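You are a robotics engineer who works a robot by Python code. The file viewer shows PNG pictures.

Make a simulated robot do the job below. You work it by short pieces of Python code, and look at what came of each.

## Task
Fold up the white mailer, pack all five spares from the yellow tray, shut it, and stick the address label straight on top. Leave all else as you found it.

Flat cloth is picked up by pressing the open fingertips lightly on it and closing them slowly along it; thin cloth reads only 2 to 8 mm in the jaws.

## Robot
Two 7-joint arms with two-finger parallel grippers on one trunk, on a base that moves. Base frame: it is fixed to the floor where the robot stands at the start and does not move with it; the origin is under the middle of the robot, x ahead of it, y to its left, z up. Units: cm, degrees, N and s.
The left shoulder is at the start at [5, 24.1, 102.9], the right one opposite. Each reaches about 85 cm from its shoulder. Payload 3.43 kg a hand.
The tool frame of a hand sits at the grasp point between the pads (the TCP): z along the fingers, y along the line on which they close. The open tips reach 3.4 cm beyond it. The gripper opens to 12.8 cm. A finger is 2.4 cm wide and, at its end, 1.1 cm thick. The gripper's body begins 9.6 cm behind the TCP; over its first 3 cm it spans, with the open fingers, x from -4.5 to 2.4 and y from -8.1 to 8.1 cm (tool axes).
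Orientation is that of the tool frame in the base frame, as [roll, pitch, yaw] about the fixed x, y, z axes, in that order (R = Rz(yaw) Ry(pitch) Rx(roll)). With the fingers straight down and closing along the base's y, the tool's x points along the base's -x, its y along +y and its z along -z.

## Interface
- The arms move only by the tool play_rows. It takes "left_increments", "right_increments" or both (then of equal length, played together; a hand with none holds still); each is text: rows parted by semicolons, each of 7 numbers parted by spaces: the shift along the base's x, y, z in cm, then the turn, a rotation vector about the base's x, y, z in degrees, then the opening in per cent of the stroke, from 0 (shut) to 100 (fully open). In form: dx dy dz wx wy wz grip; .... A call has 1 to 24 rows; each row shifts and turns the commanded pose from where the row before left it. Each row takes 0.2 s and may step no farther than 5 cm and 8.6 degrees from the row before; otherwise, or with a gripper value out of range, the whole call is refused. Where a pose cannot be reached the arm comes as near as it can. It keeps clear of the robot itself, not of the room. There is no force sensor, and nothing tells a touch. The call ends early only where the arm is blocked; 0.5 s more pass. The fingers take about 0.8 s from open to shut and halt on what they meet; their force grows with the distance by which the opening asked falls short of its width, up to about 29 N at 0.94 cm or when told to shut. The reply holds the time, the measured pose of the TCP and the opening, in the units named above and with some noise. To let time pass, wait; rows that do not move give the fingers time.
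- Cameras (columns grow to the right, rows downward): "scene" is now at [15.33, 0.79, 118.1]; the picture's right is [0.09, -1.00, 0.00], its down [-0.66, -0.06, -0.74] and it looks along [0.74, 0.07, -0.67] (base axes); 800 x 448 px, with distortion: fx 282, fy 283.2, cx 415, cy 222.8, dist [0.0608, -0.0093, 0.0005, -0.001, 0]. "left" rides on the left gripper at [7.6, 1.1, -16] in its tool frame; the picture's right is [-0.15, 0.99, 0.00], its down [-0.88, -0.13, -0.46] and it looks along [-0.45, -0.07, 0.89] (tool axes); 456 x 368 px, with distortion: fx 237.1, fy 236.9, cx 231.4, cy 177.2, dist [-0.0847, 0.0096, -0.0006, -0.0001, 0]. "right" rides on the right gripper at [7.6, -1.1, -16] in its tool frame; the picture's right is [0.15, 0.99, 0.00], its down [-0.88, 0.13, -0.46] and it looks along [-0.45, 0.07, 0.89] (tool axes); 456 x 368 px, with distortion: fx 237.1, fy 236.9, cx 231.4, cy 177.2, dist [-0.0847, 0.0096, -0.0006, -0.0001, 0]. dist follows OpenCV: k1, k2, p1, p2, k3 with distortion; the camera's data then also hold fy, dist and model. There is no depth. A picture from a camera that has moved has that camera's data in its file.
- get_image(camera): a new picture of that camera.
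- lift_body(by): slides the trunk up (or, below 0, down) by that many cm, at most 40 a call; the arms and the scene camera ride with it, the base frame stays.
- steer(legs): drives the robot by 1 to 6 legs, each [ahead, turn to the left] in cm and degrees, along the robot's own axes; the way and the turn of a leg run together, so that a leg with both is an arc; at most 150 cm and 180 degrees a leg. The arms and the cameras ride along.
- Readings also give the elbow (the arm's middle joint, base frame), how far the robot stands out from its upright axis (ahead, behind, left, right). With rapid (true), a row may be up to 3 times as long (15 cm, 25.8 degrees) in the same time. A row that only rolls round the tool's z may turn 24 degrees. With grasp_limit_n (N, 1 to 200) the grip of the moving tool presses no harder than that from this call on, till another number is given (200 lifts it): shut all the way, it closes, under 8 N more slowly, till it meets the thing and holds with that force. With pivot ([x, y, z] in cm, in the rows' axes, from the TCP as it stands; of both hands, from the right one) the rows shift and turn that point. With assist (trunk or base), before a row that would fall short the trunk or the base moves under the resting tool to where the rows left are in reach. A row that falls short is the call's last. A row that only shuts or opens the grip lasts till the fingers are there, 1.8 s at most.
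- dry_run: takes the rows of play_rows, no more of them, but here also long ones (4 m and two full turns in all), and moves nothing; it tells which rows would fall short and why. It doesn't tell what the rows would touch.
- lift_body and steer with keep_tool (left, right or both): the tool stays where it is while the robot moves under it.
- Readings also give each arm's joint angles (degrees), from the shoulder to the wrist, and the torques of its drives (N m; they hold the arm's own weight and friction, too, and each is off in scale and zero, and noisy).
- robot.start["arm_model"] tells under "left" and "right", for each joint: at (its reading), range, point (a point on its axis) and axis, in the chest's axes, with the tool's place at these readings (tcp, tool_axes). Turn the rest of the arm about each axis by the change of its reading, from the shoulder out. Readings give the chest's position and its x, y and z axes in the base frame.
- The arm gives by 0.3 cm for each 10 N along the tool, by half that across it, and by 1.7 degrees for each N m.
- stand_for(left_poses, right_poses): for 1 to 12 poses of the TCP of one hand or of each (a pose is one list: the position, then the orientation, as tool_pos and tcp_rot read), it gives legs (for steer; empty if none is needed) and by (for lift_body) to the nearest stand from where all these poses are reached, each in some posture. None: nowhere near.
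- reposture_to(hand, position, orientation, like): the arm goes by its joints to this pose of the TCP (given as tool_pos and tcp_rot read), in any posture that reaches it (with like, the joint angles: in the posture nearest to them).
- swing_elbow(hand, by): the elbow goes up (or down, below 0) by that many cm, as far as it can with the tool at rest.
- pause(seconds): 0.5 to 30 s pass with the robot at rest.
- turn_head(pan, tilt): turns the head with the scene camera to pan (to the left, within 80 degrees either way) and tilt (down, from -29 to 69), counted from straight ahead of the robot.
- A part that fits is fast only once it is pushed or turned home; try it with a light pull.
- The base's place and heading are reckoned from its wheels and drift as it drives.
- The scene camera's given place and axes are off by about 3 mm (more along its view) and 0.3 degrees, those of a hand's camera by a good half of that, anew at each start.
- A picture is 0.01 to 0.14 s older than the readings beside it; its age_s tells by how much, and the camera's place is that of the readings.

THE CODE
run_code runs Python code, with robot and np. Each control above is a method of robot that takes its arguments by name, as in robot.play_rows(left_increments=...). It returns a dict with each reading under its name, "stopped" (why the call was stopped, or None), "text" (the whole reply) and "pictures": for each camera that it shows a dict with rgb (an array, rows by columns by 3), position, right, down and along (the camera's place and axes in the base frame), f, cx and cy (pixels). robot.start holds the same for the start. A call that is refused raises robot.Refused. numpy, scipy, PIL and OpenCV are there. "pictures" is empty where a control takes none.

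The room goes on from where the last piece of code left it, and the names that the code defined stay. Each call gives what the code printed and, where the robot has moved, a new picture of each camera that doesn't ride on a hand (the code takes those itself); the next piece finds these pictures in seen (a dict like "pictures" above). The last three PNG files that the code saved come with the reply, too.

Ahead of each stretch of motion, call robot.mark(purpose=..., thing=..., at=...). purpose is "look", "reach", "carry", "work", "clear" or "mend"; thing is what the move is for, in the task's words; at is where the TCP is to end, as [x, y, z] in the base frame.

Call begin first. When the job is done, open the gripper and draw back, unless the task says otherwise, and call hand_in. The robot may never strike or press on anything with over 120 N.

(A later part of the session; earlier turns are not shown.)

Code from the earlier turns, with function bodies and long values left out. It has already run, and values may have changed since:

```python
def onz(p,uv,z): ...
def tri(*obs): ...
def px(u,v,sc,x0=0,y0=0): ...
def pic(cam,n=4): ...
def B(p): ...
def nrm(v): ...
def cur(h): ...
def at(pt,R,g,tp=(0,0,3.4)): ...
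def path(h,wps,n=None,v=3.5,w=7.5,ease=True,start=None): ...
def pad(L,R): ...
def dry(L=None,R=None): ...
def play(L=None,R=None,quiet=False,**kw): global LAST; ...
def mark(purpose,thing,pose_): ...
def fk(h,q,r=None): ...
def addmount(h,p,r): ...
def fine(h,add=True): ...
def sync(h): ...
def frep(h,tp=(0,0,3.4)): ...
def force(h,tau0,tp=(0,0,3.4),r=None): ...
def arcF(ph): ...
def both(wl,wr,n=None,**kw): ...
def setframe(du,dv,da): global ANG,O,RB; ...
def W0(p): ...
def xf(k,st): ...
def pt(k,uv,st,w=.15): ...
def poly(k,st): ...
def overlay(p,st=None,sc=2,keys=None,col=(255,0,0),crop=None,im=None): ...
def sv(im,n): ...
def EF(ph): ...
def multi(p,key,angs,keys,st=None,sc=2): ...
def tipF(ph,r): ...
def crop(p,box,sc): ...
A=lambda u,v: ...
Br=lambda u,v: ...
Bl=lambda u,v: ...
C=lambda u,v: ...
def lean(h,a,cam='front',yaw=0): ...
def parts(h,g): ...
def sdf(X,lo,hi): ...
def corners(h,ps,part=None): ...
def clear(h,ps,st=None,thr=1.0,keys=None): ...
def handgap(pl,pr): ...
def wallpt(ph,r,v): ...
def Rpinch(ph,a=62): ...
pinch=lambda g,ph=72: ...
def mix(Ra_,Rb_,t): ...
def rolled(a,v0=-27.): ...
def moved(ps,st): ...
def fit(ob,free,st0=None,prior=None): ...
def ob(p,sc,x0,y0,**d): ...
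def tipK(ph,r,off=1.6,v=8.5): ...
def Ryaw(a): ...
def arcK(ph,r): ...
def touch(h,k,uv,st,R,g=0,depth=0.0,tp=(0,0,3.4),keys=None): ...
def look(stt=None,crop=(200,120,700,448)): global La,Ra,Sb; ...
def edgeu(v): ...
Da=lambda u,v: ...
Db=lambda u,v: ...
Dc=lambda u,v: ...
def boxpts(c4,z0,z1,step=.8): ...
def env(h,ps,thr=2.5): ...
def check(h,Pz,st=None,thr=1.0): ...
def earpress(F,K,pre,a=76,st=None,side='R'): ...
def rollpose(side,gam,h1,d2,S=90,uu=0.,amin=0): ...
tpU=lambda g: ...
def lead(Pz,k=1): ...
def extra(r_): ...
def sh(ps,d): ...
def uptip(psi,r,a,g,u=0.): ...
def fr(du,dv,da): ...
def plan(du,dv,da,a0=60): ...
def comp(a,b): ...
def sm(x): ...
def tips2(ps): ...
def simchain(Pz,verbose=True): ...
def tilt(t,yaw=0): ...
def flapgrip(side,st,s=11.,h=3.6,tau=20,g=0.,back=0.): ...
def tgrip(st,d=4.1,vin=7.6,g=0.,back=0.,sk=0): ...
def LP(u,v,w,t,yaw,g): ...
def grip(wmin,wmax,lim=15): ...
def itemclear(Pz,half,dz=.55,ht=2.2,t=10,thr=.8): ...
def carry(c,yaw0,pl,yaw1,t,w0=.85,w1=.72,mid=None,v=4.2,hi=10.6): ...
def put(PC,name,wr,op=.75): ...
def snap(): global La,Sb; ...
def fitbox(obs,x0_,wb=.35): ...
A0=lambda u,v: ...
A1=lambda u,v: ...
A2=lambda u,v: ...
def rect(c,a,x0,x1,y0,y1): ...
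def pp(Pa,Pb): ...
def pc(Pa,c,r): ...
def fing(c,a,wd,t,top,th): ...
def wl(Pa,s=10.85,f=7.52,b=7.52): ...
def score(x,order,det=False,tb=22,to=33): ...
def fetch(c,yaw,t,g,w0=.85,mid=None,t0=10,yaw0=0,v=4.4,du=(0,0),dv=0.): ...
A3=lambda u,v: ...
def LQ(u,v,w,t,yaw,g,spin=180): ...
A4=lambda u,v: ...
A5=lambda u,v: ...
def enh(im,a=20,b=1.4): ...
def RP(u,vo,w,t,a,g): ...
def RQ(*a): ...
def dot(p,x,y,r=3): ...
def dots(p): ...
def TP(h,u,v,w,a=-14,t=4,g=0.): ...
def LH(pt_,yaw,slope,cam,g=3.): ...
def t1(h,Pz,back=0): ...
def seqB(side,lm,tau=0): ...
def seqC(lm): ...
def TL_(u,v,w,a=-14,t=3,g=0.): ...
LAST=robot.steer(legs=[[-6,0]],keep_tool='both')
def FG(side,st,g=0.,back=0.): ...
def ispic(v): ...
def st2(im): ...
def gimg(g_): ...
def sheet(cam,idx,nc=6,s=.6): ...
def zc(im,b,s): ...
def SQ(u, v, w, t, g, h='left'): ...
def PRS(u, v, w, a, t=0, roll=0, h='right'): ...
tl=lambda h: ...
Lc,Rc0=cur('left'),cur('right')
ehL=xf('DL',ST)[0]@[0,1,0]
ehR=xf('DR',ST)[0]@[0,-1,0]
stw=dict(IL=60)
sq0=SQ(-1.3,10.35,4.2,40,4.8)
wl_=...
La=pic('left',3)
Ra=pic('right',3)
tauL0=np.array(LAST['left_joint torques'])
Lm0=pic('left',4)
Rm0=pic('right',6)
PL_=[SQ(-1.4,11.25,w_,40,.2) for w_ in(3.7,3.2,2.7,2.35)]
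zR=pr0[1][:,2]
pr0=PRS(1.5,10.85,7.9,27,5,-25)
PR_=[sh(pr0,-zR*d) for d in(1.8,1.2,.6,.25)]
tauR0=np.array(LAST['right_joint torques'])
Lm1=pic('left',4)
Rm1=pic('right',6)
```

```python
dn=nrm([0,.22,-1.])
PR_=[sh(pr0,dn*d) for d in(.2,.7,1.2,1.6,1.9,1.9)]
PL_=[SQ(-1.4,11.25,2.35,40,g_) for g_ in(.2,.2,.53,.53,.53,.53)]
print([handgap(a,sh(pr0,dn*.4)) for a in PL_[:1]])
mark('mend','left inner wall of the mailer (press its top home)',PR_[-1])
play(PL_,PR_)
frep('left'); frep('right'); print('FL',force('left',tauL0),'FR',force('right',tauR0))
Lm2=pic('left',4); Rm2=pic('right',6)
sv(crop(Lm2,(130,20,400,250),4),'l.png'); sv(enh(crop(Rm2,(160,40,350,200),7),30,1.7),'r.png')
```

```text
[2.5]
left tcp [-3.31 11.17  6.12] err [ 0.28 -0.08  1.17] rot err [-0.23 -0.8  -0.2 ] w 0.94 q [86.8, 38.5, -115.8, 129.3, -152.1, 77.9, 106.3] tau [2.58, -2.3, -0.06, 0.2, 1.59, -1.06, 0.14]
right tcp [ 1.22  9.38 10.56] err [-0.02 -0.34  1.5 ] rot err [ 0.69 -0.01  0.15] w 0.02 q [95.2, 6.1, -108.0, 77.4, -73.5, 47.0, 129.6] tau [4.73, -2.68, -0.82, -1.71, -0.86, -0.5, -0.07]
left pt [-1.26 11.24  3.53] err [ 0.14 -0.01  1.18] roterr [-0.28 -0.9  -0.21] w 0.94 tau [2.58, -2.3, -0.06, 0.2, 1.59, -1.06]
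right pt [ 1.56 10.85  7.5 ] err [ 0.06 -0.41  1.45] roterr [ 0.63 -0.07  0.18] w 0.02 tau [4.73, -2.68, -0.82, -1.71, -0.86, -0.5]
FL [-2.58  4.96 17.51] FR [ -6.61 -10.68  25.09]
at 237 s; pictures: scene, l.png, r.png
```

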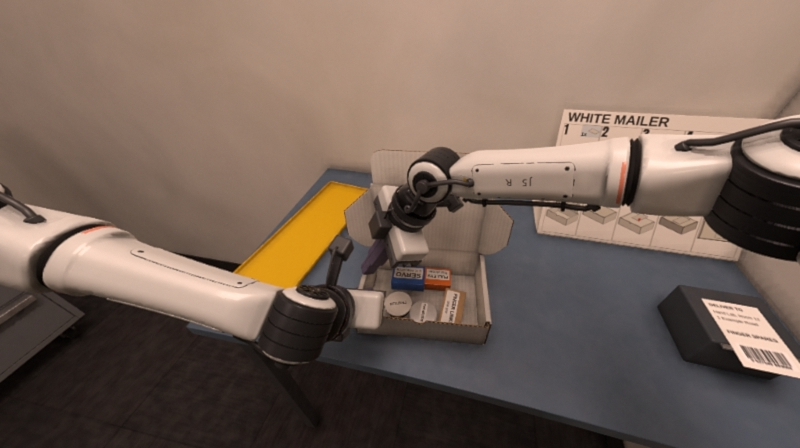

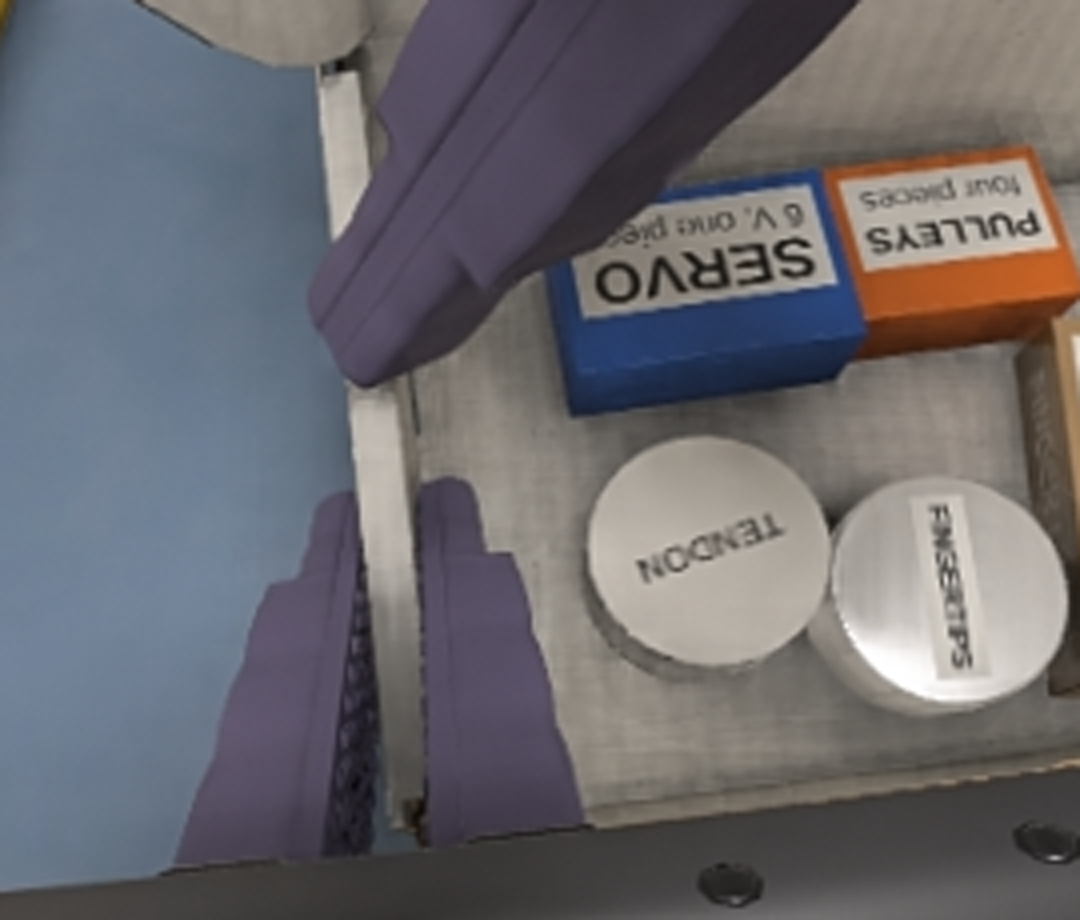

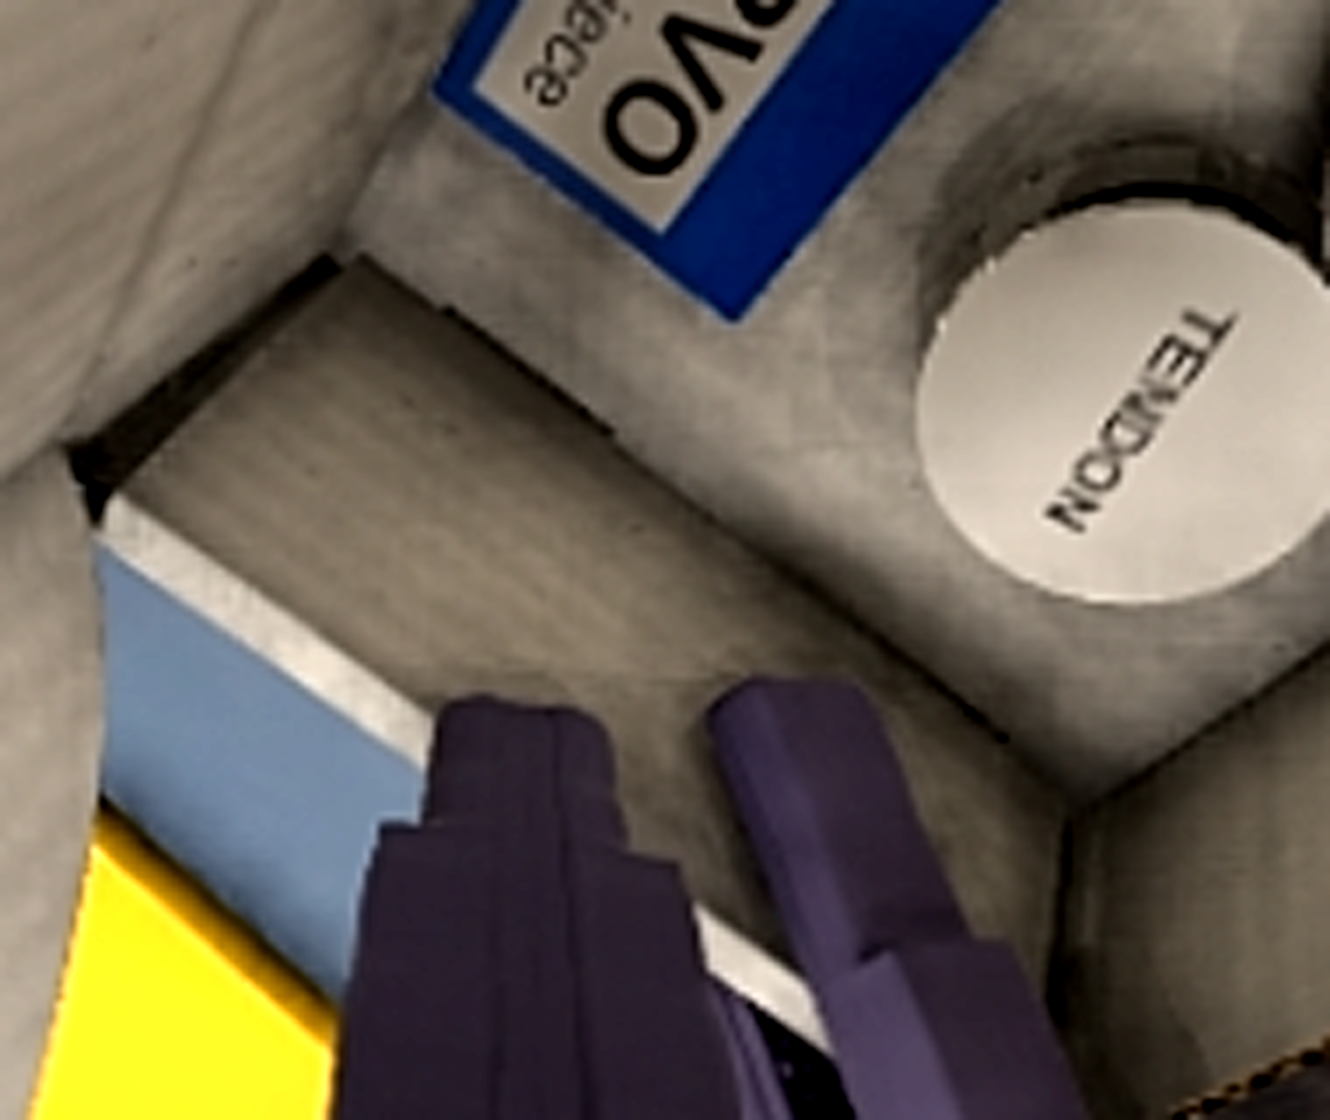

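```python
p1=sh(pr0,dn*1.9)
PR_=[sh(p1,(0,0,-d)) for d in(.4,.8,.9,.9)]
PL_=[SQ(-1.4,11.25,2.35,40,g_) for g_ in(.53,.53,.53,0.)]
play(PL_,PR_)
frep('left'); frep('right'); print('FL',force('left',tauL0),'FR',force('right',tauR0))
Lm3=pic('left',4); Rm3=pic('right',6)
sv(np.hstack([crop(p,(200,20,260,150),7) for p in(Lm0,Lm1,Lm2,Lm3)]),'l.png'); sv(enh(crop(Rm3,(160,40,350,200),7),30,1.7),'r.png')
```

```text
left tcp [-3.29 11.19  6.08] err [ 0.29 -0.06  1.13] rot err [-0.23 -0.8  -0.1 ] w 0.92 q [86.7, 38.5, -115.8, 129.1, -152.1, 77.7, 106.2] tau [3.18, -2.91, 0.7, 2.0, 1.12, -1.09, 0.22]
right tcp [ 1.22  9.38 10.51] err [-0.02 -0.34  2.35] rot err [ 1.4  -0.24  0.02] w 0.02 q [94.9, 6.6, -108.0, 77.8, -73.8, 46.1, 129.4] tau [-1.37, -3.5, -6.6, -0.91, -1.38, 0.64, -0.08]
left pt [-1.25 11.27  3.49] err [0.15 0.02 1.14] roterr [-0.26 -0.88 -0.17] w 0.92 tau [3.18, -2.91, 0.7, 2.0, 1.12, -1.09]
right pt [ 1.57 10.99  7.59] err [ 0.07 -0.27  2.45] roterr [ 1.52 -0.21  0.09] w 0.02 tau [-1.37, -3.5, -6.6, -0.91, -1.38, 0.64]
FL [ 0.93  5.5  12.68] FR [ -8.3  -13.23  39.91]
at 238 s; pictures: scene, l.png, r.png
```

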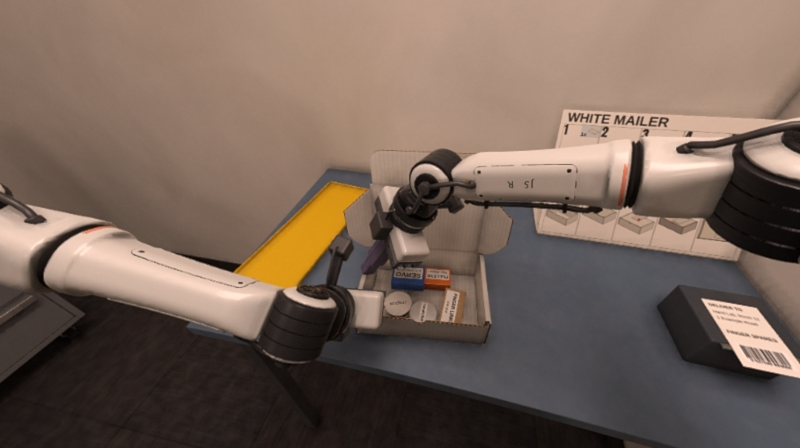

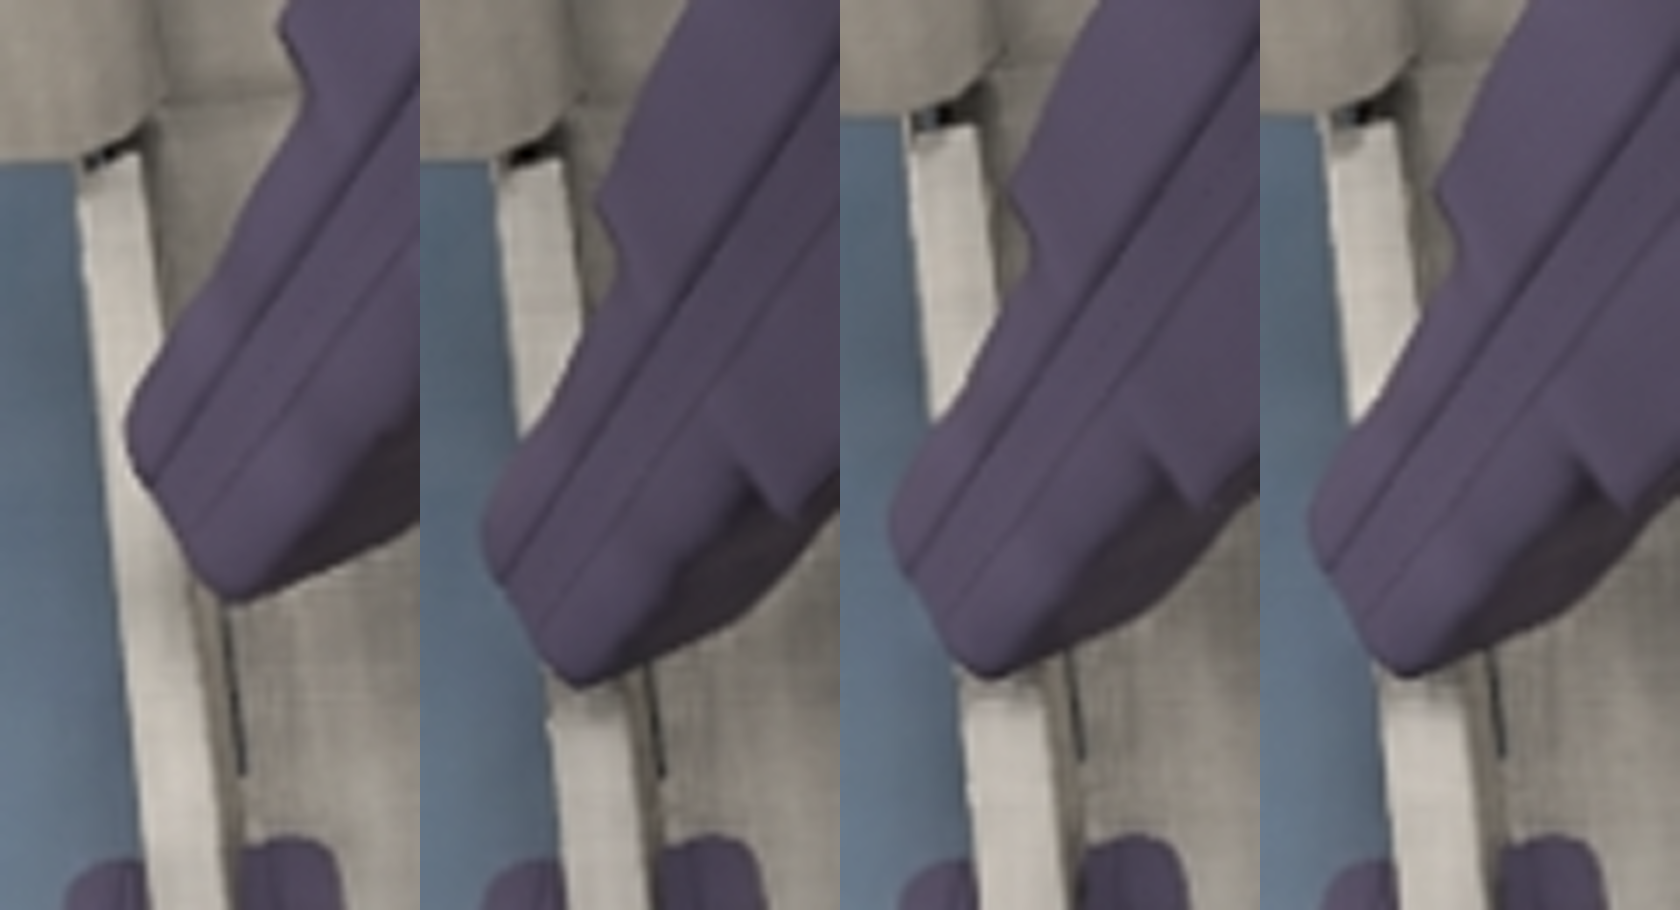

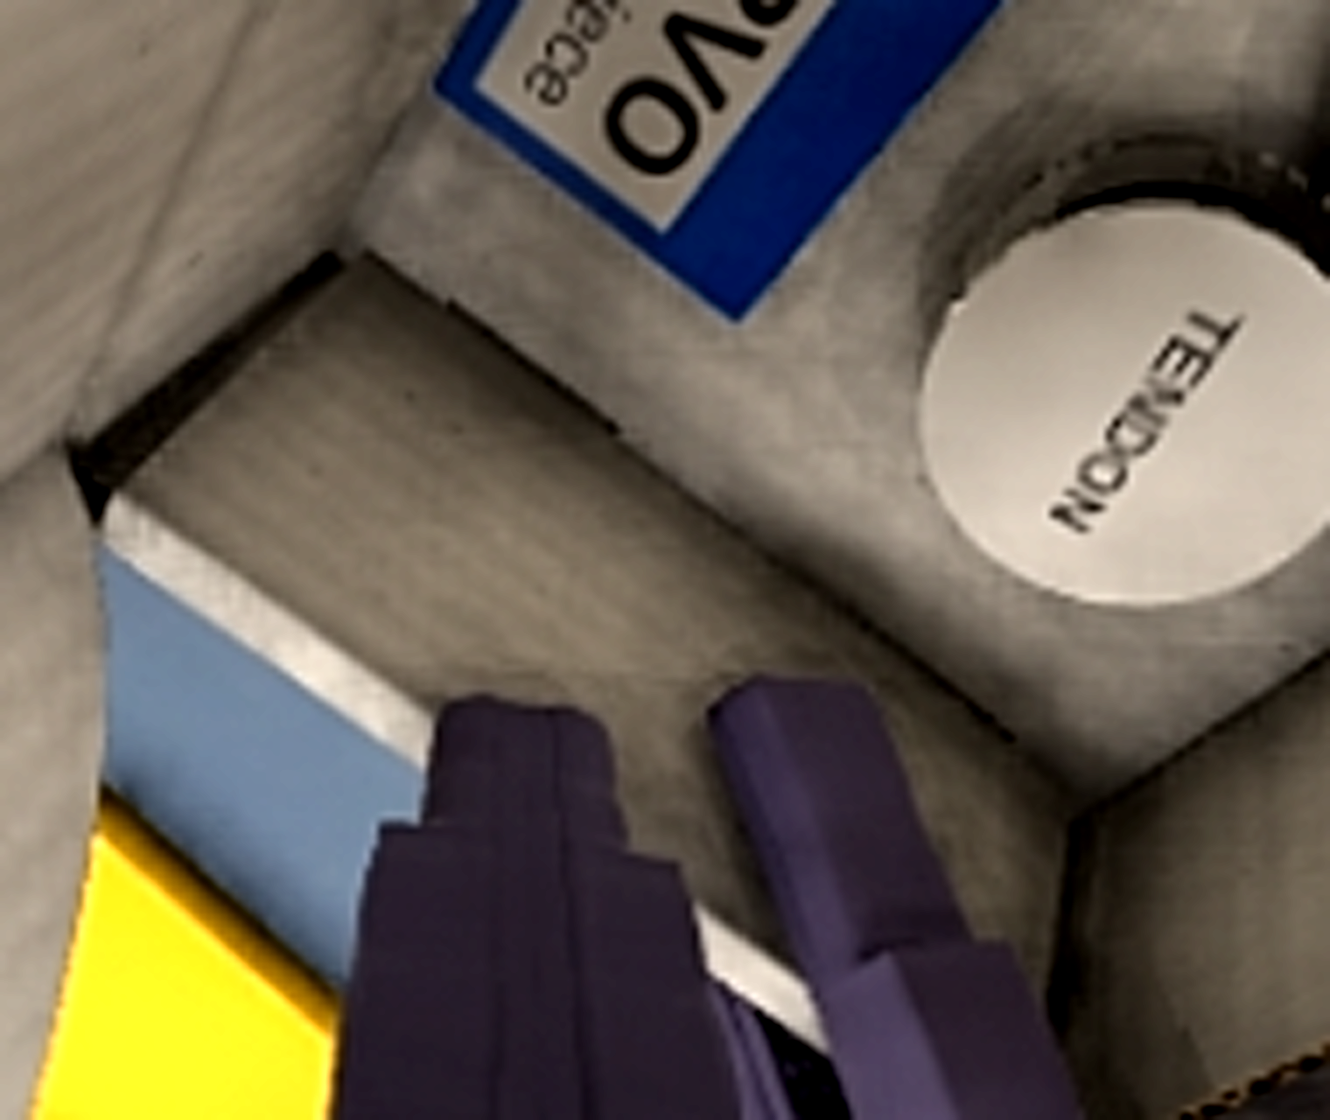

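```python
p2=sh(pr0,(0,.05,-1.4))
PR_=[sh(p1,(0,-.2,-.3)),p2,p2,p2,sh(pr0,(0,0,-.6)),sh(pr0,-zR*.25),sh(pr0,-zR*.25)]
PL_=[SQ(-1.35,11.25,w_,40,g_) for w_,g_ in((2.9,0.),(3.3,0.),(3.3,2.6),(3.3,2.6))]
mark('clear','left inner wall of the mailer',PR_[-1])
play(PL_,PR_)
frep('left'); frep('right'); print('FR',force('right',tauR0))
Lm4=pic('left',4); Rm4=pic('right',8)
sv(crop(Lm4,(130,20,400,250),4),'l.png'); sv(enh(crop(Rm4,(160,40,350,200),7),30,1.7),'r.png')
sv(np.hstack([st2(crop(p,(195,65,265,135),6)) for p in(Rm1,Rm2,Rm3,Rm4)]),'s.png')
```

```text
left tcp [-3.44 11.38  6.17] err [0.1  0.13 0.27] rot err [-0.23 -0.   -0.1 ] w 2.56 q [87.4, 38.2, -116.2, 129.2, -151.0, 77.5, 106.5] tau [9.95, -1.09, 5.31, 0.88, -0.87, 0.12, 0.23]
right tcp [ 1.21  9.12 11.1 ] err [-0.   -0.07 -0.04] rot err [0.07 0.07 0.2 ] w 0.02 q [96.3, 6.5, -108.0, 78.7, -73.6, 47.6, 130.6] tau [14.51, 0.52, 6.38, -1.41, -0.02, -0.56, 0.06]
left pt [-1.35 11.43  3.34] err [0.   0.18 0.04] roterr [-0.22  0.07 -0.09] w 2.56 tau [9.95, -1.09, 5.31, 0.88, -0.87, 0.12]
right pt [ 1.36 10.68  8.09] err [-0.12 -0.06 -0.03] roterr [-0.07  0.11  0.15] w 0.02 tau [14.51, 0.52, 6.38, -1.41, -0.02, -0.56]
FR [-0.02  0.58 -0.81]
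at 241 s; pictures: scene, l.png, r.png, s.png
```

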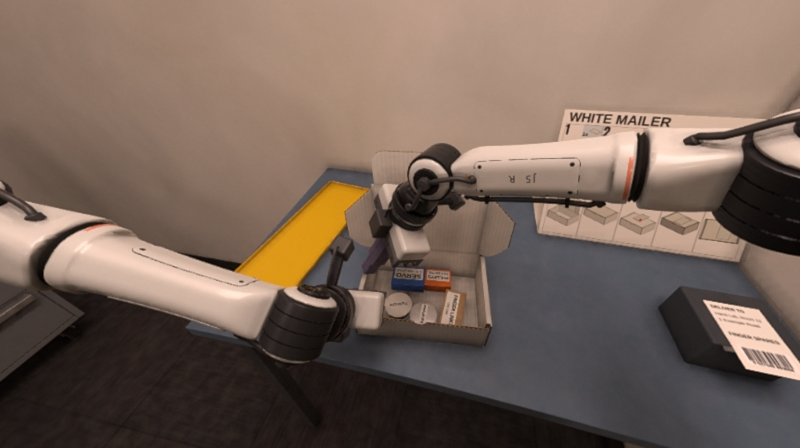

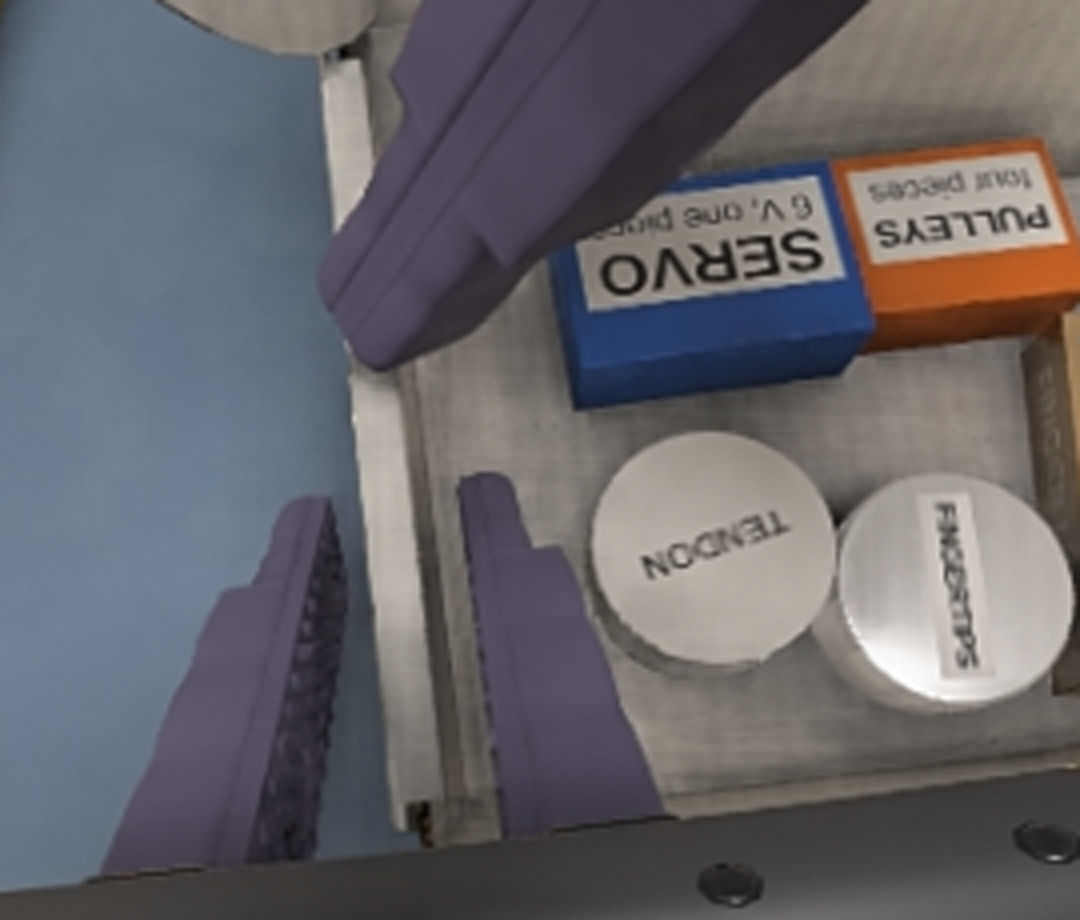

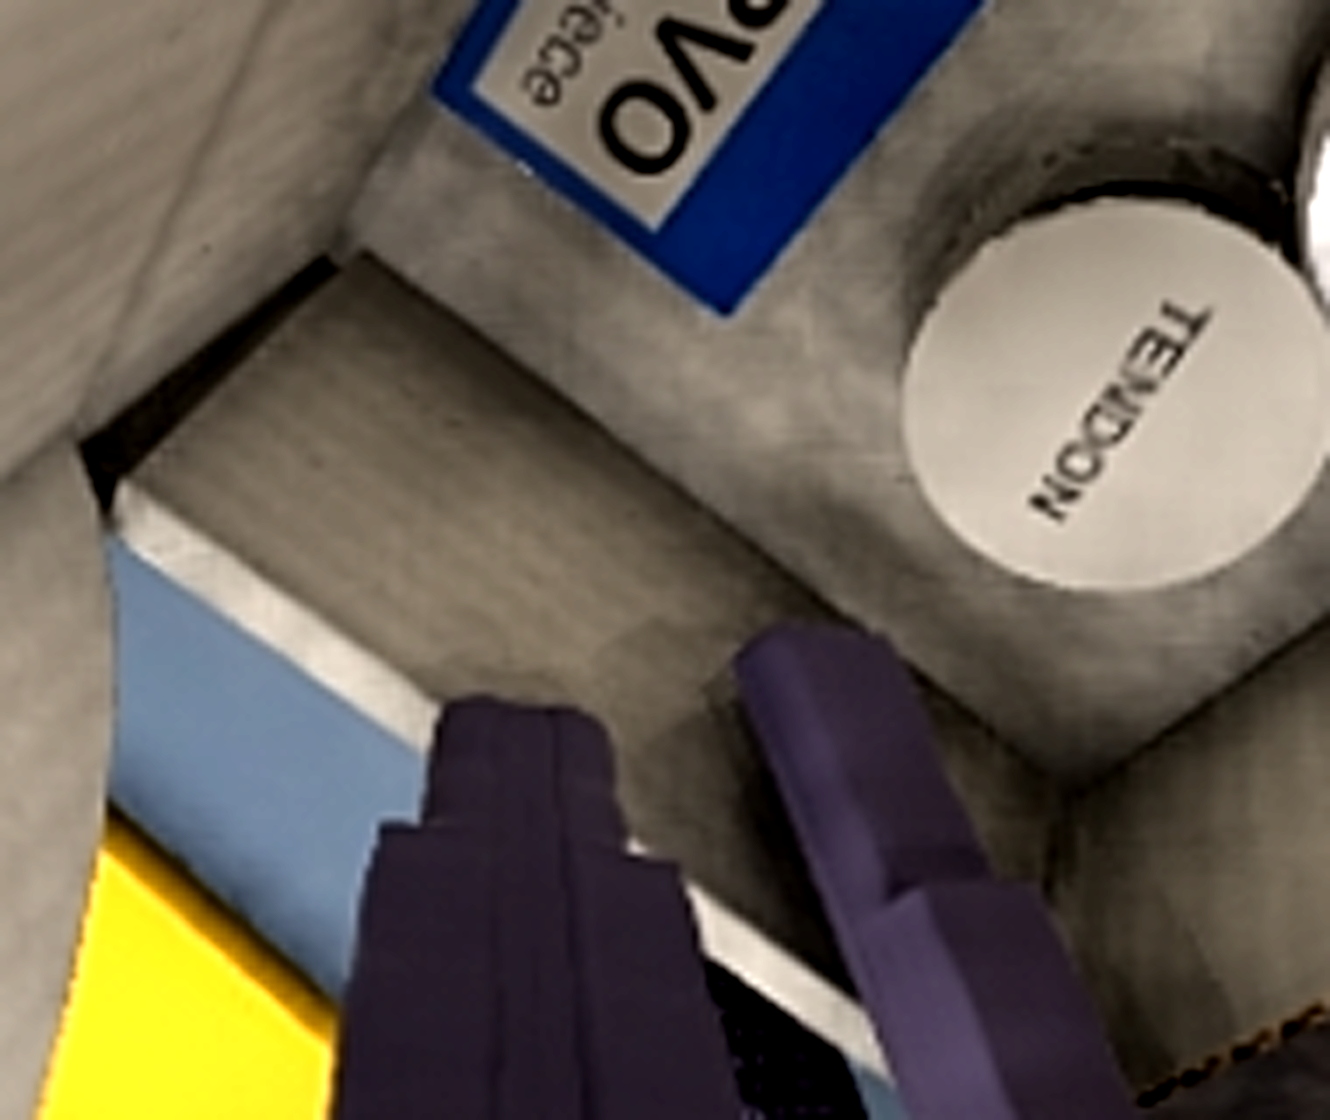

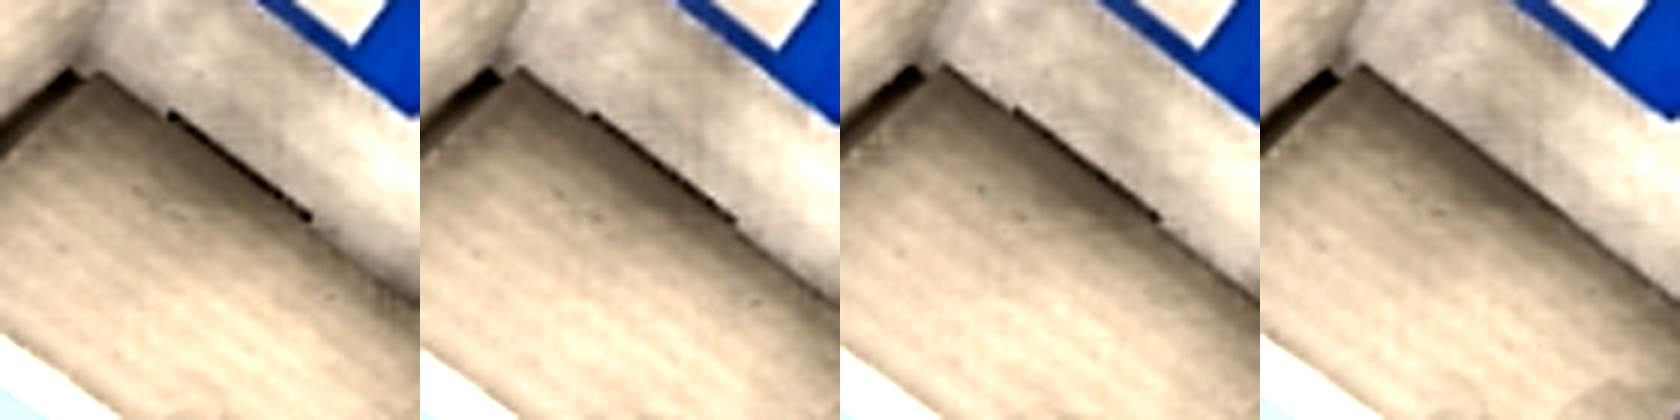

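```python
Lc,Rc0=cur('left'),cur('right')
stb=dict(t0=np.array([0,-.3,0]))
FGb=lambda side,g,out=0: sh(FG(side,{},g=g),(ehL if side=='L' else ehR)*out+np.array([0,-.3,0]))
rp=FGb('R',2.8,4.8)
wr_=[sh(Rc0,-zR*2.2),at((0.3,5,12.3),mix(rp[1],Rc0[1],.95),0.),at((-1.5,-3,15),mix(rp[1],Rc0[1],.65),1.5),at((-2,-11,17),mix(rp[1],Rc0[1],.3),2.8),rp]
wl_=[SQ(-3.2,11.2,6.2,40,2.8),SQ(-4.6,11.2,10,38,2.8)]
PR_=path('right',wr_); PL_=[Lc]*6+path('left',wl_,n=6)
check('left',PL_,stb,thr=.5); check('right',PR_,stb,thr=1.0)
a_,b_=pad(PL_,PR_); print(len(PR_),[handgap(x,y) for x,y in zip(a_,b_)]); o=dry(PL_,PR_)
```

```text
17 [2.7, 4.6, 5.9, 6.2, 6.7, 7.5, 8.5, 9.9, 11.3, 12.7, 14.2, 15.2, 16.1, 17.4, 18.8, 20.0, 20.5]
every row is in reach
at 241 s; pictures: scene
```

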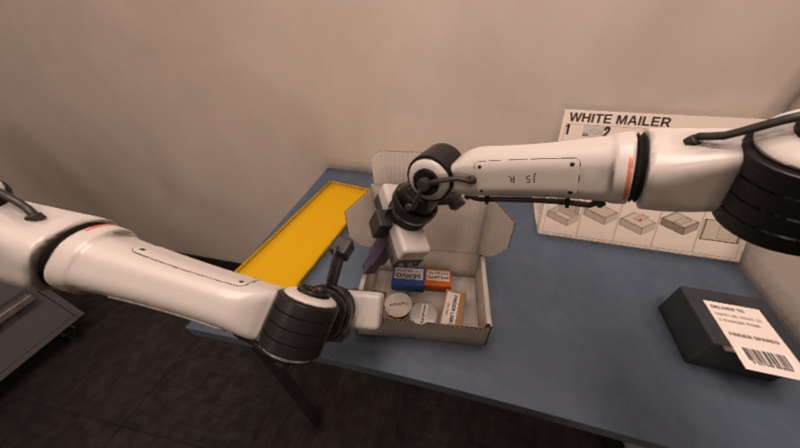

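```python
mark('reach','dust flaps of the mailer',rp)
play(PL_,PR_)
Lm5=pic('left',10); Rm5=pic('right',4); Sb=pic('scene',4)
sv(crop(Lm5,(180,20,456,230),5),'l.png'); sv(crop(Rm5,(0,0,300,230),4),'r.png'); sv(crop(Sb,(300,130,540,370),5),'s.png')
```

```text
left tcp [-6.56 11.19 13.01] err [ 0.13 -0.01  0.33] rot err [-0.24  0.2   0.31] w 2.78 q [95.5, 40.2, -109.1, 138.7, -136.6, 84.5, 105.2] tau [10.06, -0.18, 5.57, 0.25, -0.7, 0.18, 0.17]
right tcp [  3.03 -16.24  21.1 ] err [-0.02  0.    0.  ] rot err [-0.06 -0.   -0.42] w 2.79 q [103.8, 25.3, -98.5, 75.5, -71.9, 95.4, 12.3] tau [14.72, 0.11, 5.84, -1.52, 0.1, 0.07, 0.03]
at 245 s; pictures: scene, l.png, r.png, s.png
```

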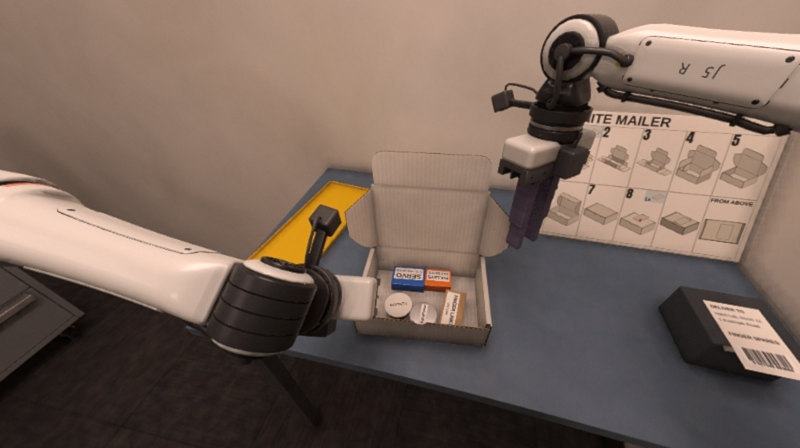

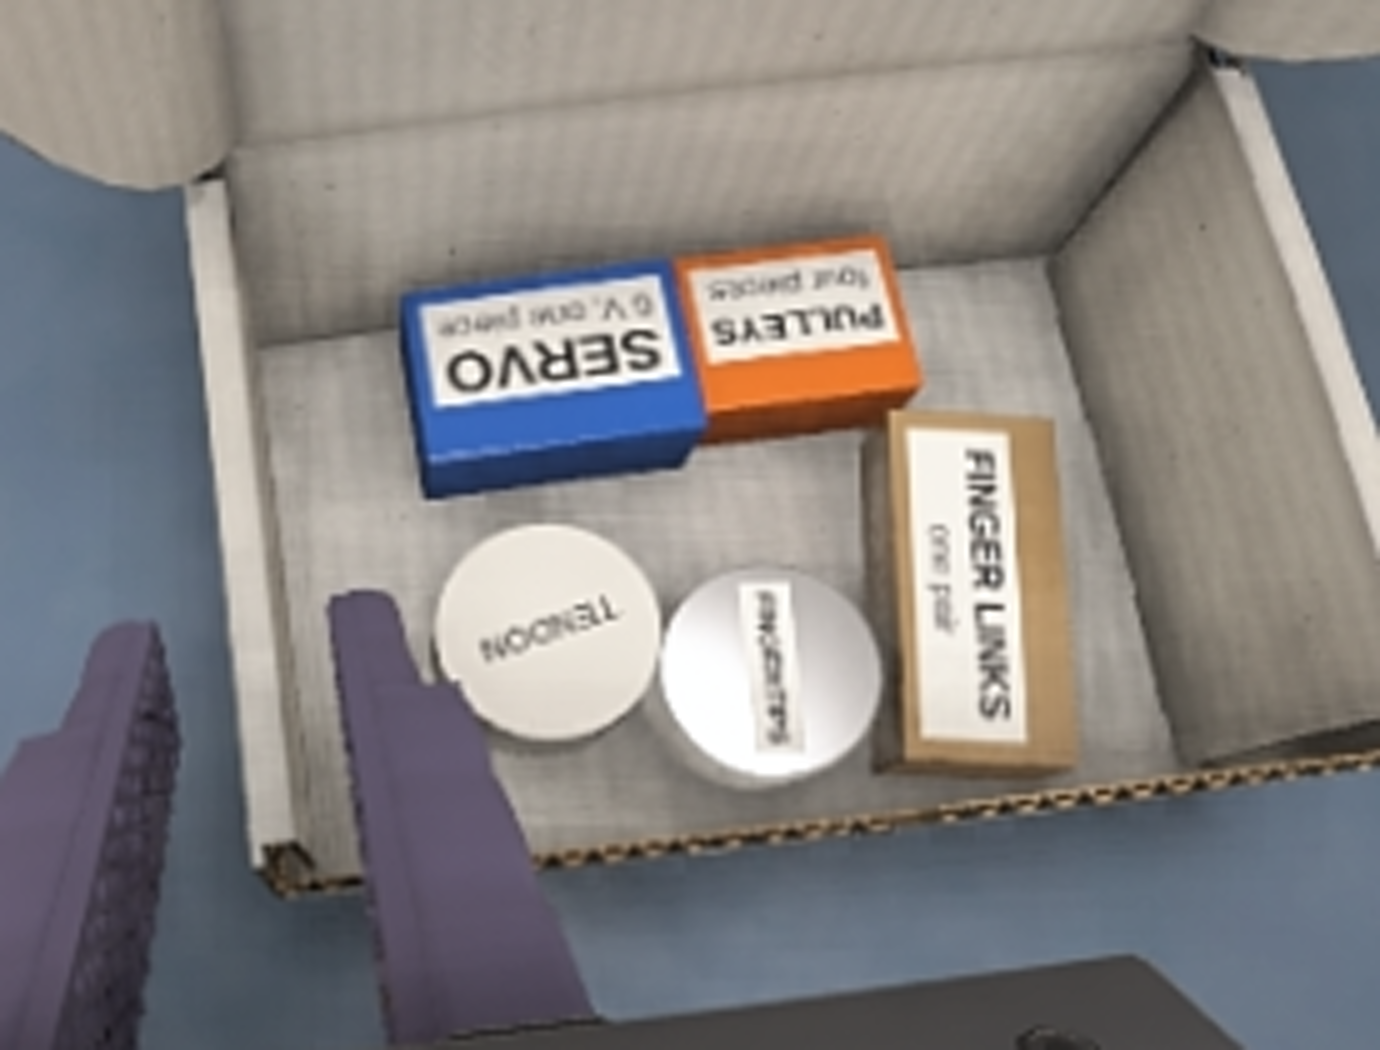

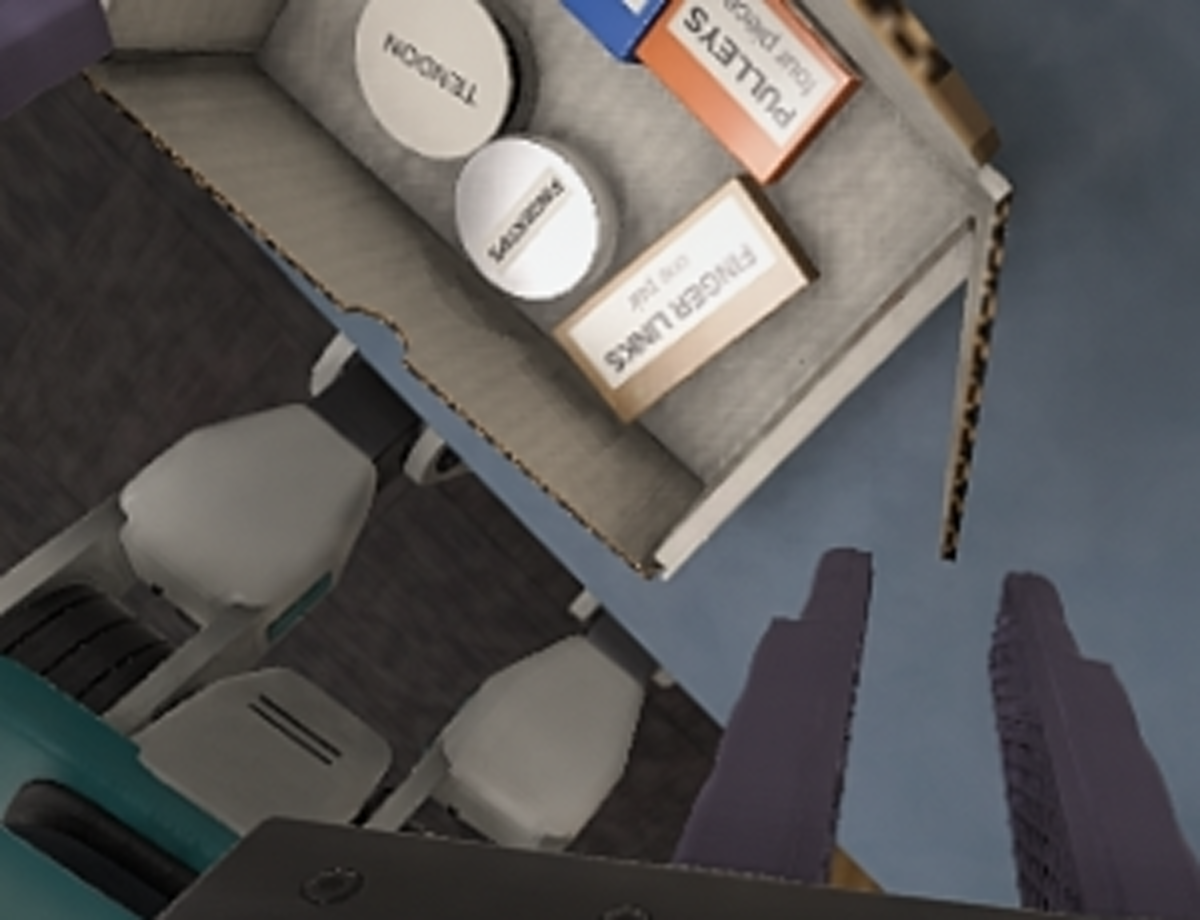

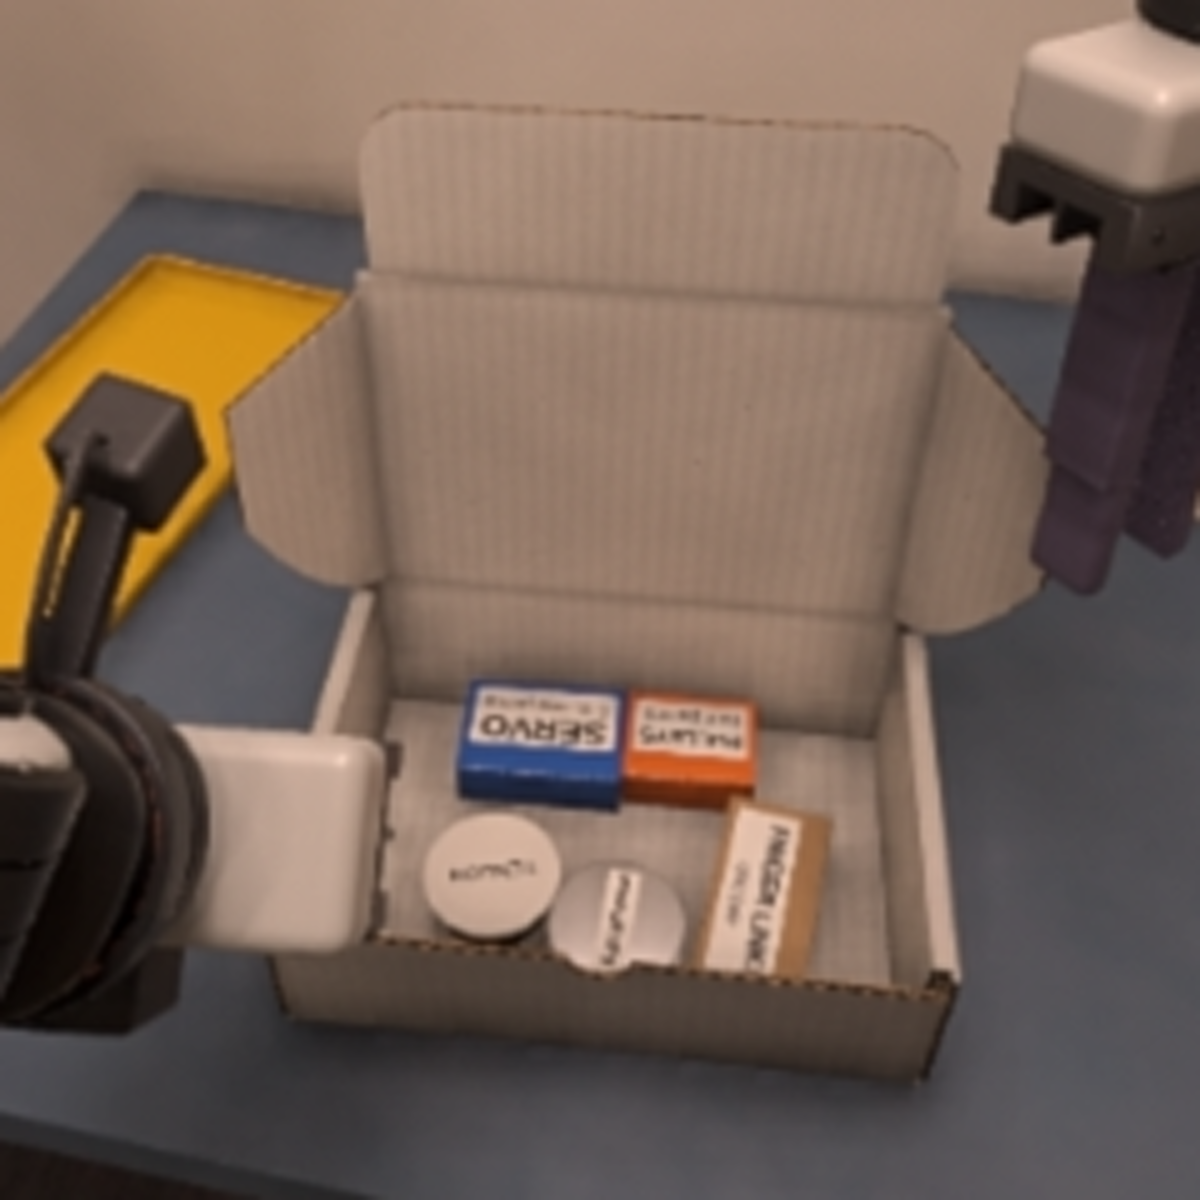

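```python
o1=ob(Sb,5,300,130,fR=(951,996),notch=(600,974),cFR=(920,1080),shL=(361,273),shR=(946,308),dLf=(227,411),nL=(383,578),nR=(897,618))
o2=ob(Lm5,5,180,20,fL=(275,893),nL=(236,150),nR=(1193,42))+ob(Rm5,4,0,0,dRf=(950,557),fR=(650,574),notch=(385,320),shR=(1005,192))
d_,st_=fit(o1+o2,['du','dv','da','F','K','lid','DL','DR'])
sv(np.vstack([overlay(Lm5,st_,3,crop=(100,0,456,230)),overlay(Rm5,st_,3,crop=(0,0,356,200))]),'l.png')
for nm,p,uv in[('Lwall in front',Lm5,px(292,838,5,180,20)),('Lwall out front',Lm5,px(252,866,5,180,20)),('Lwall in back',Lm5,px(224,180,5,180,20)),('Lwall out back',Lm5,px(186,186,5,180,20)),('Rwall in front',Rm5,px(653,556,4)),('Rwall out front',Rm5,px(667,580,4)),('Rwall in back',Rm5,px(968,222,4))]:
    print(nm,B(onz(p,uv,78+7.65)))
for nm,uv,w in[('brown FL',(905,765),2.6),('brown FR',(1077,768),2.6),('tin front',(775,775),2.2)]: print(nm,B(onz(Lm5,px(*uv,5,180,20),78+w)))
print('brown FL foot',B(onz(Lm5,px(872,771,5,180,20),78.3)),'tin foot',B(onz(Lm5,px(745,790,5,180,20),78.3)))
```

```text
{'du': 0.1, 'dv': -0.2, 'da': -0.19, 'F': 84.27, 'K': 86.05, 'lid': -1.97, 'DL': 53.82, 'DR': 49.54} res cm [0.08 0.11 0.11 0.03 0.12 0.14 0.29 0.27 0.22 0.26 0.75 0.18 0.31 0.63
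 0.06]
Lwall in front [-7.2  10.7   7.65]
Lwall out front [-7.64 11.51  7.65]
Lwall in back [ 7.4  10.53  7.65]
Lwall out back [ 7.4  11.37  7.65]
Rwall in front [ -7.13 -11.2    7.65]
Rwall out front [ -7.49 -12.1    7.65]
Rwall in back [  7.75 -11.1    7.65]
brown FL [-6.49 -3.42  2.6 ]
brown FR [-7.06 -7.43  2.6 ]
tin front [-6.28 -0.53  2.2 ]
brown FL foot [-6.2  -3.67  0.3 ] tin foot [-6.28 -0.42  0.3 ]
at 245 s; pictures: l.png
```

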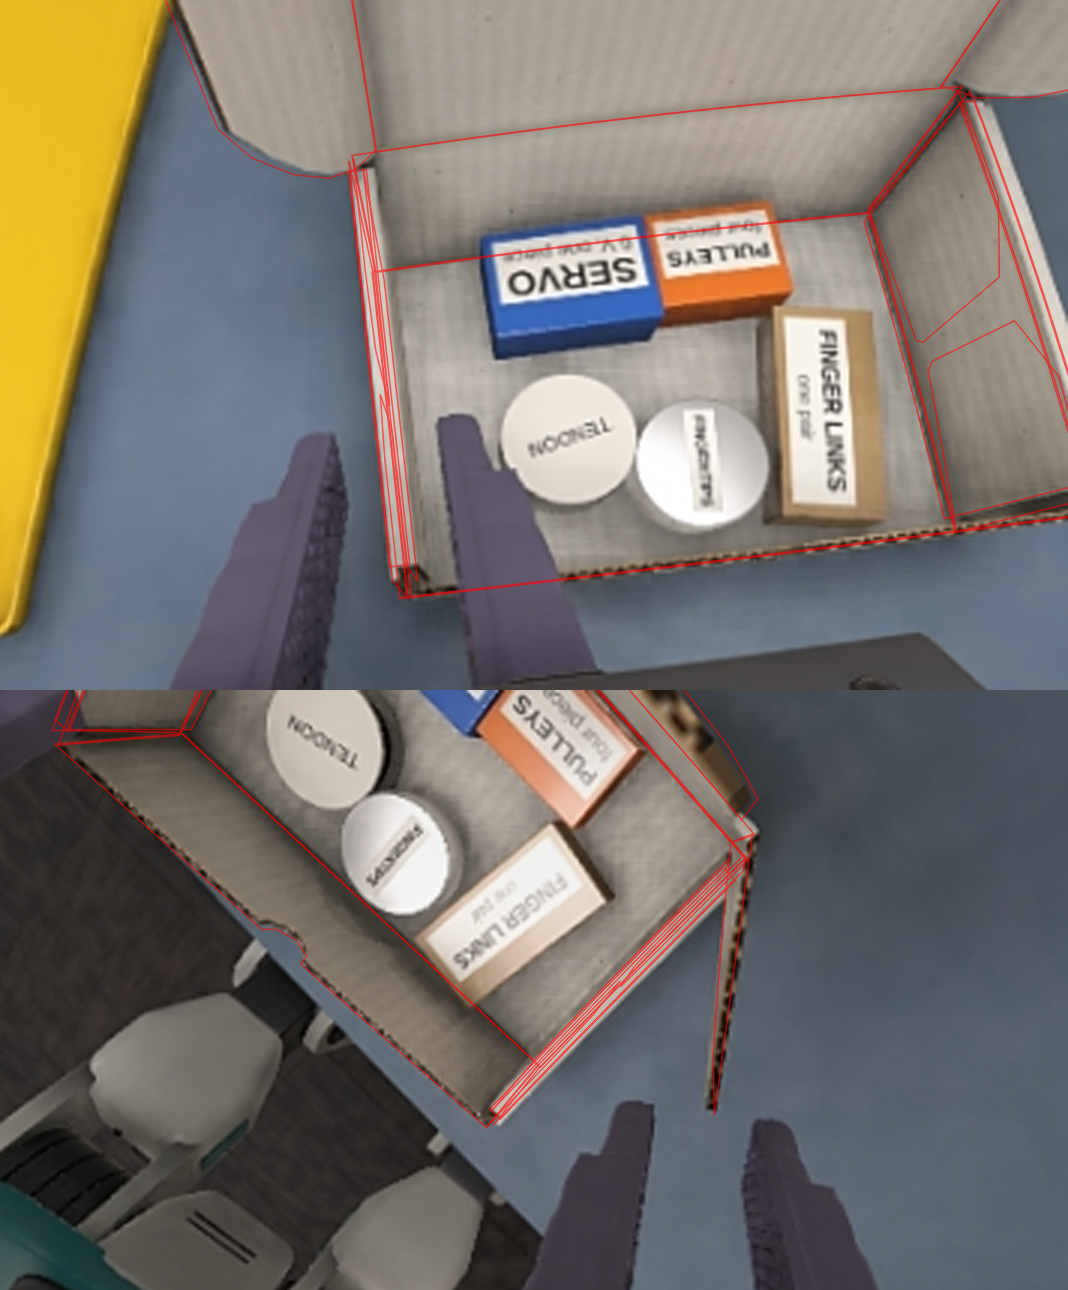

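```python
for nm,a,b in[('brown FR',(1077,768),(626,421)),('brown FL',(905,765),(555,329)),('brown BL',(890,411),(739,175)),('brown BR',(1054,419),(815,272)),('orange FR',(922,382),(770,181)),('orange BR',(884,234),(859,77))]:
    X_,e=tri((Lm5,px(*a,5,180,20)),(Rm5,px(*b,4))); print(nm,B(X_),e)
for uv in[(700,478),(620,400),(265,62),(440,215)]: print('front foot',B(onz(Rm5,px(*uv,4),78.25)))
for uv in[(260,349),(1050,257),(910,270)]: print('back foot',B(onz(Lm5,px(*uv,5,180,20),78.25)))
for uv in[(300,893),(700,843),(1300,770)]: print('front top',B(onz(Lm5,px(*uv,5,180,20),78+7.35)))
for uv in[(640,565),(500,447),(120,100)]: print('front top R',B(onz(Rm5,px(*uv,4),78+7.35)))
```

```text
brown FR [-6.86 -7.37  2.38] [0.25, 0.25]
brown FL [-6.22 -3.43  2.14] [0.29, 0.29]
brown BL [ 2.65 -5.03  2.26] [0.23, 0.23]
brown BR [ 2.07 -9.    2.23] [0.41, 0.41]
orange FR [ 3.27 -5.92  2.42] [0.24, 0.24]
orange BR [ 7.54 -5.95  2.47] [0.25, 0.25]
front foot [ -7.33 -10.62   0.25]
front foot [-7.2  -6.34  0.25]
front foot [-6.95 10.59  0.25]
front foot [-6.66  2.78  0.25]
back foot [ 7.66 10.34  0.25]
back foot [  7.54 -11.89   0.25]
back foot [ 7.58 -7.85  0.25]
front top [-8.23 10.68  7.35]
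front top [-8.19  3.02  7.35]
front top [-8.25 -8.91  7.35]
front top R [ -7.94 -11.09   7.35]
front top R [-8.08 -5.16  7.35]
front top R [-7.82  9.77  7.35]
at 245 s; pictures: none, as the robot has not moved
```

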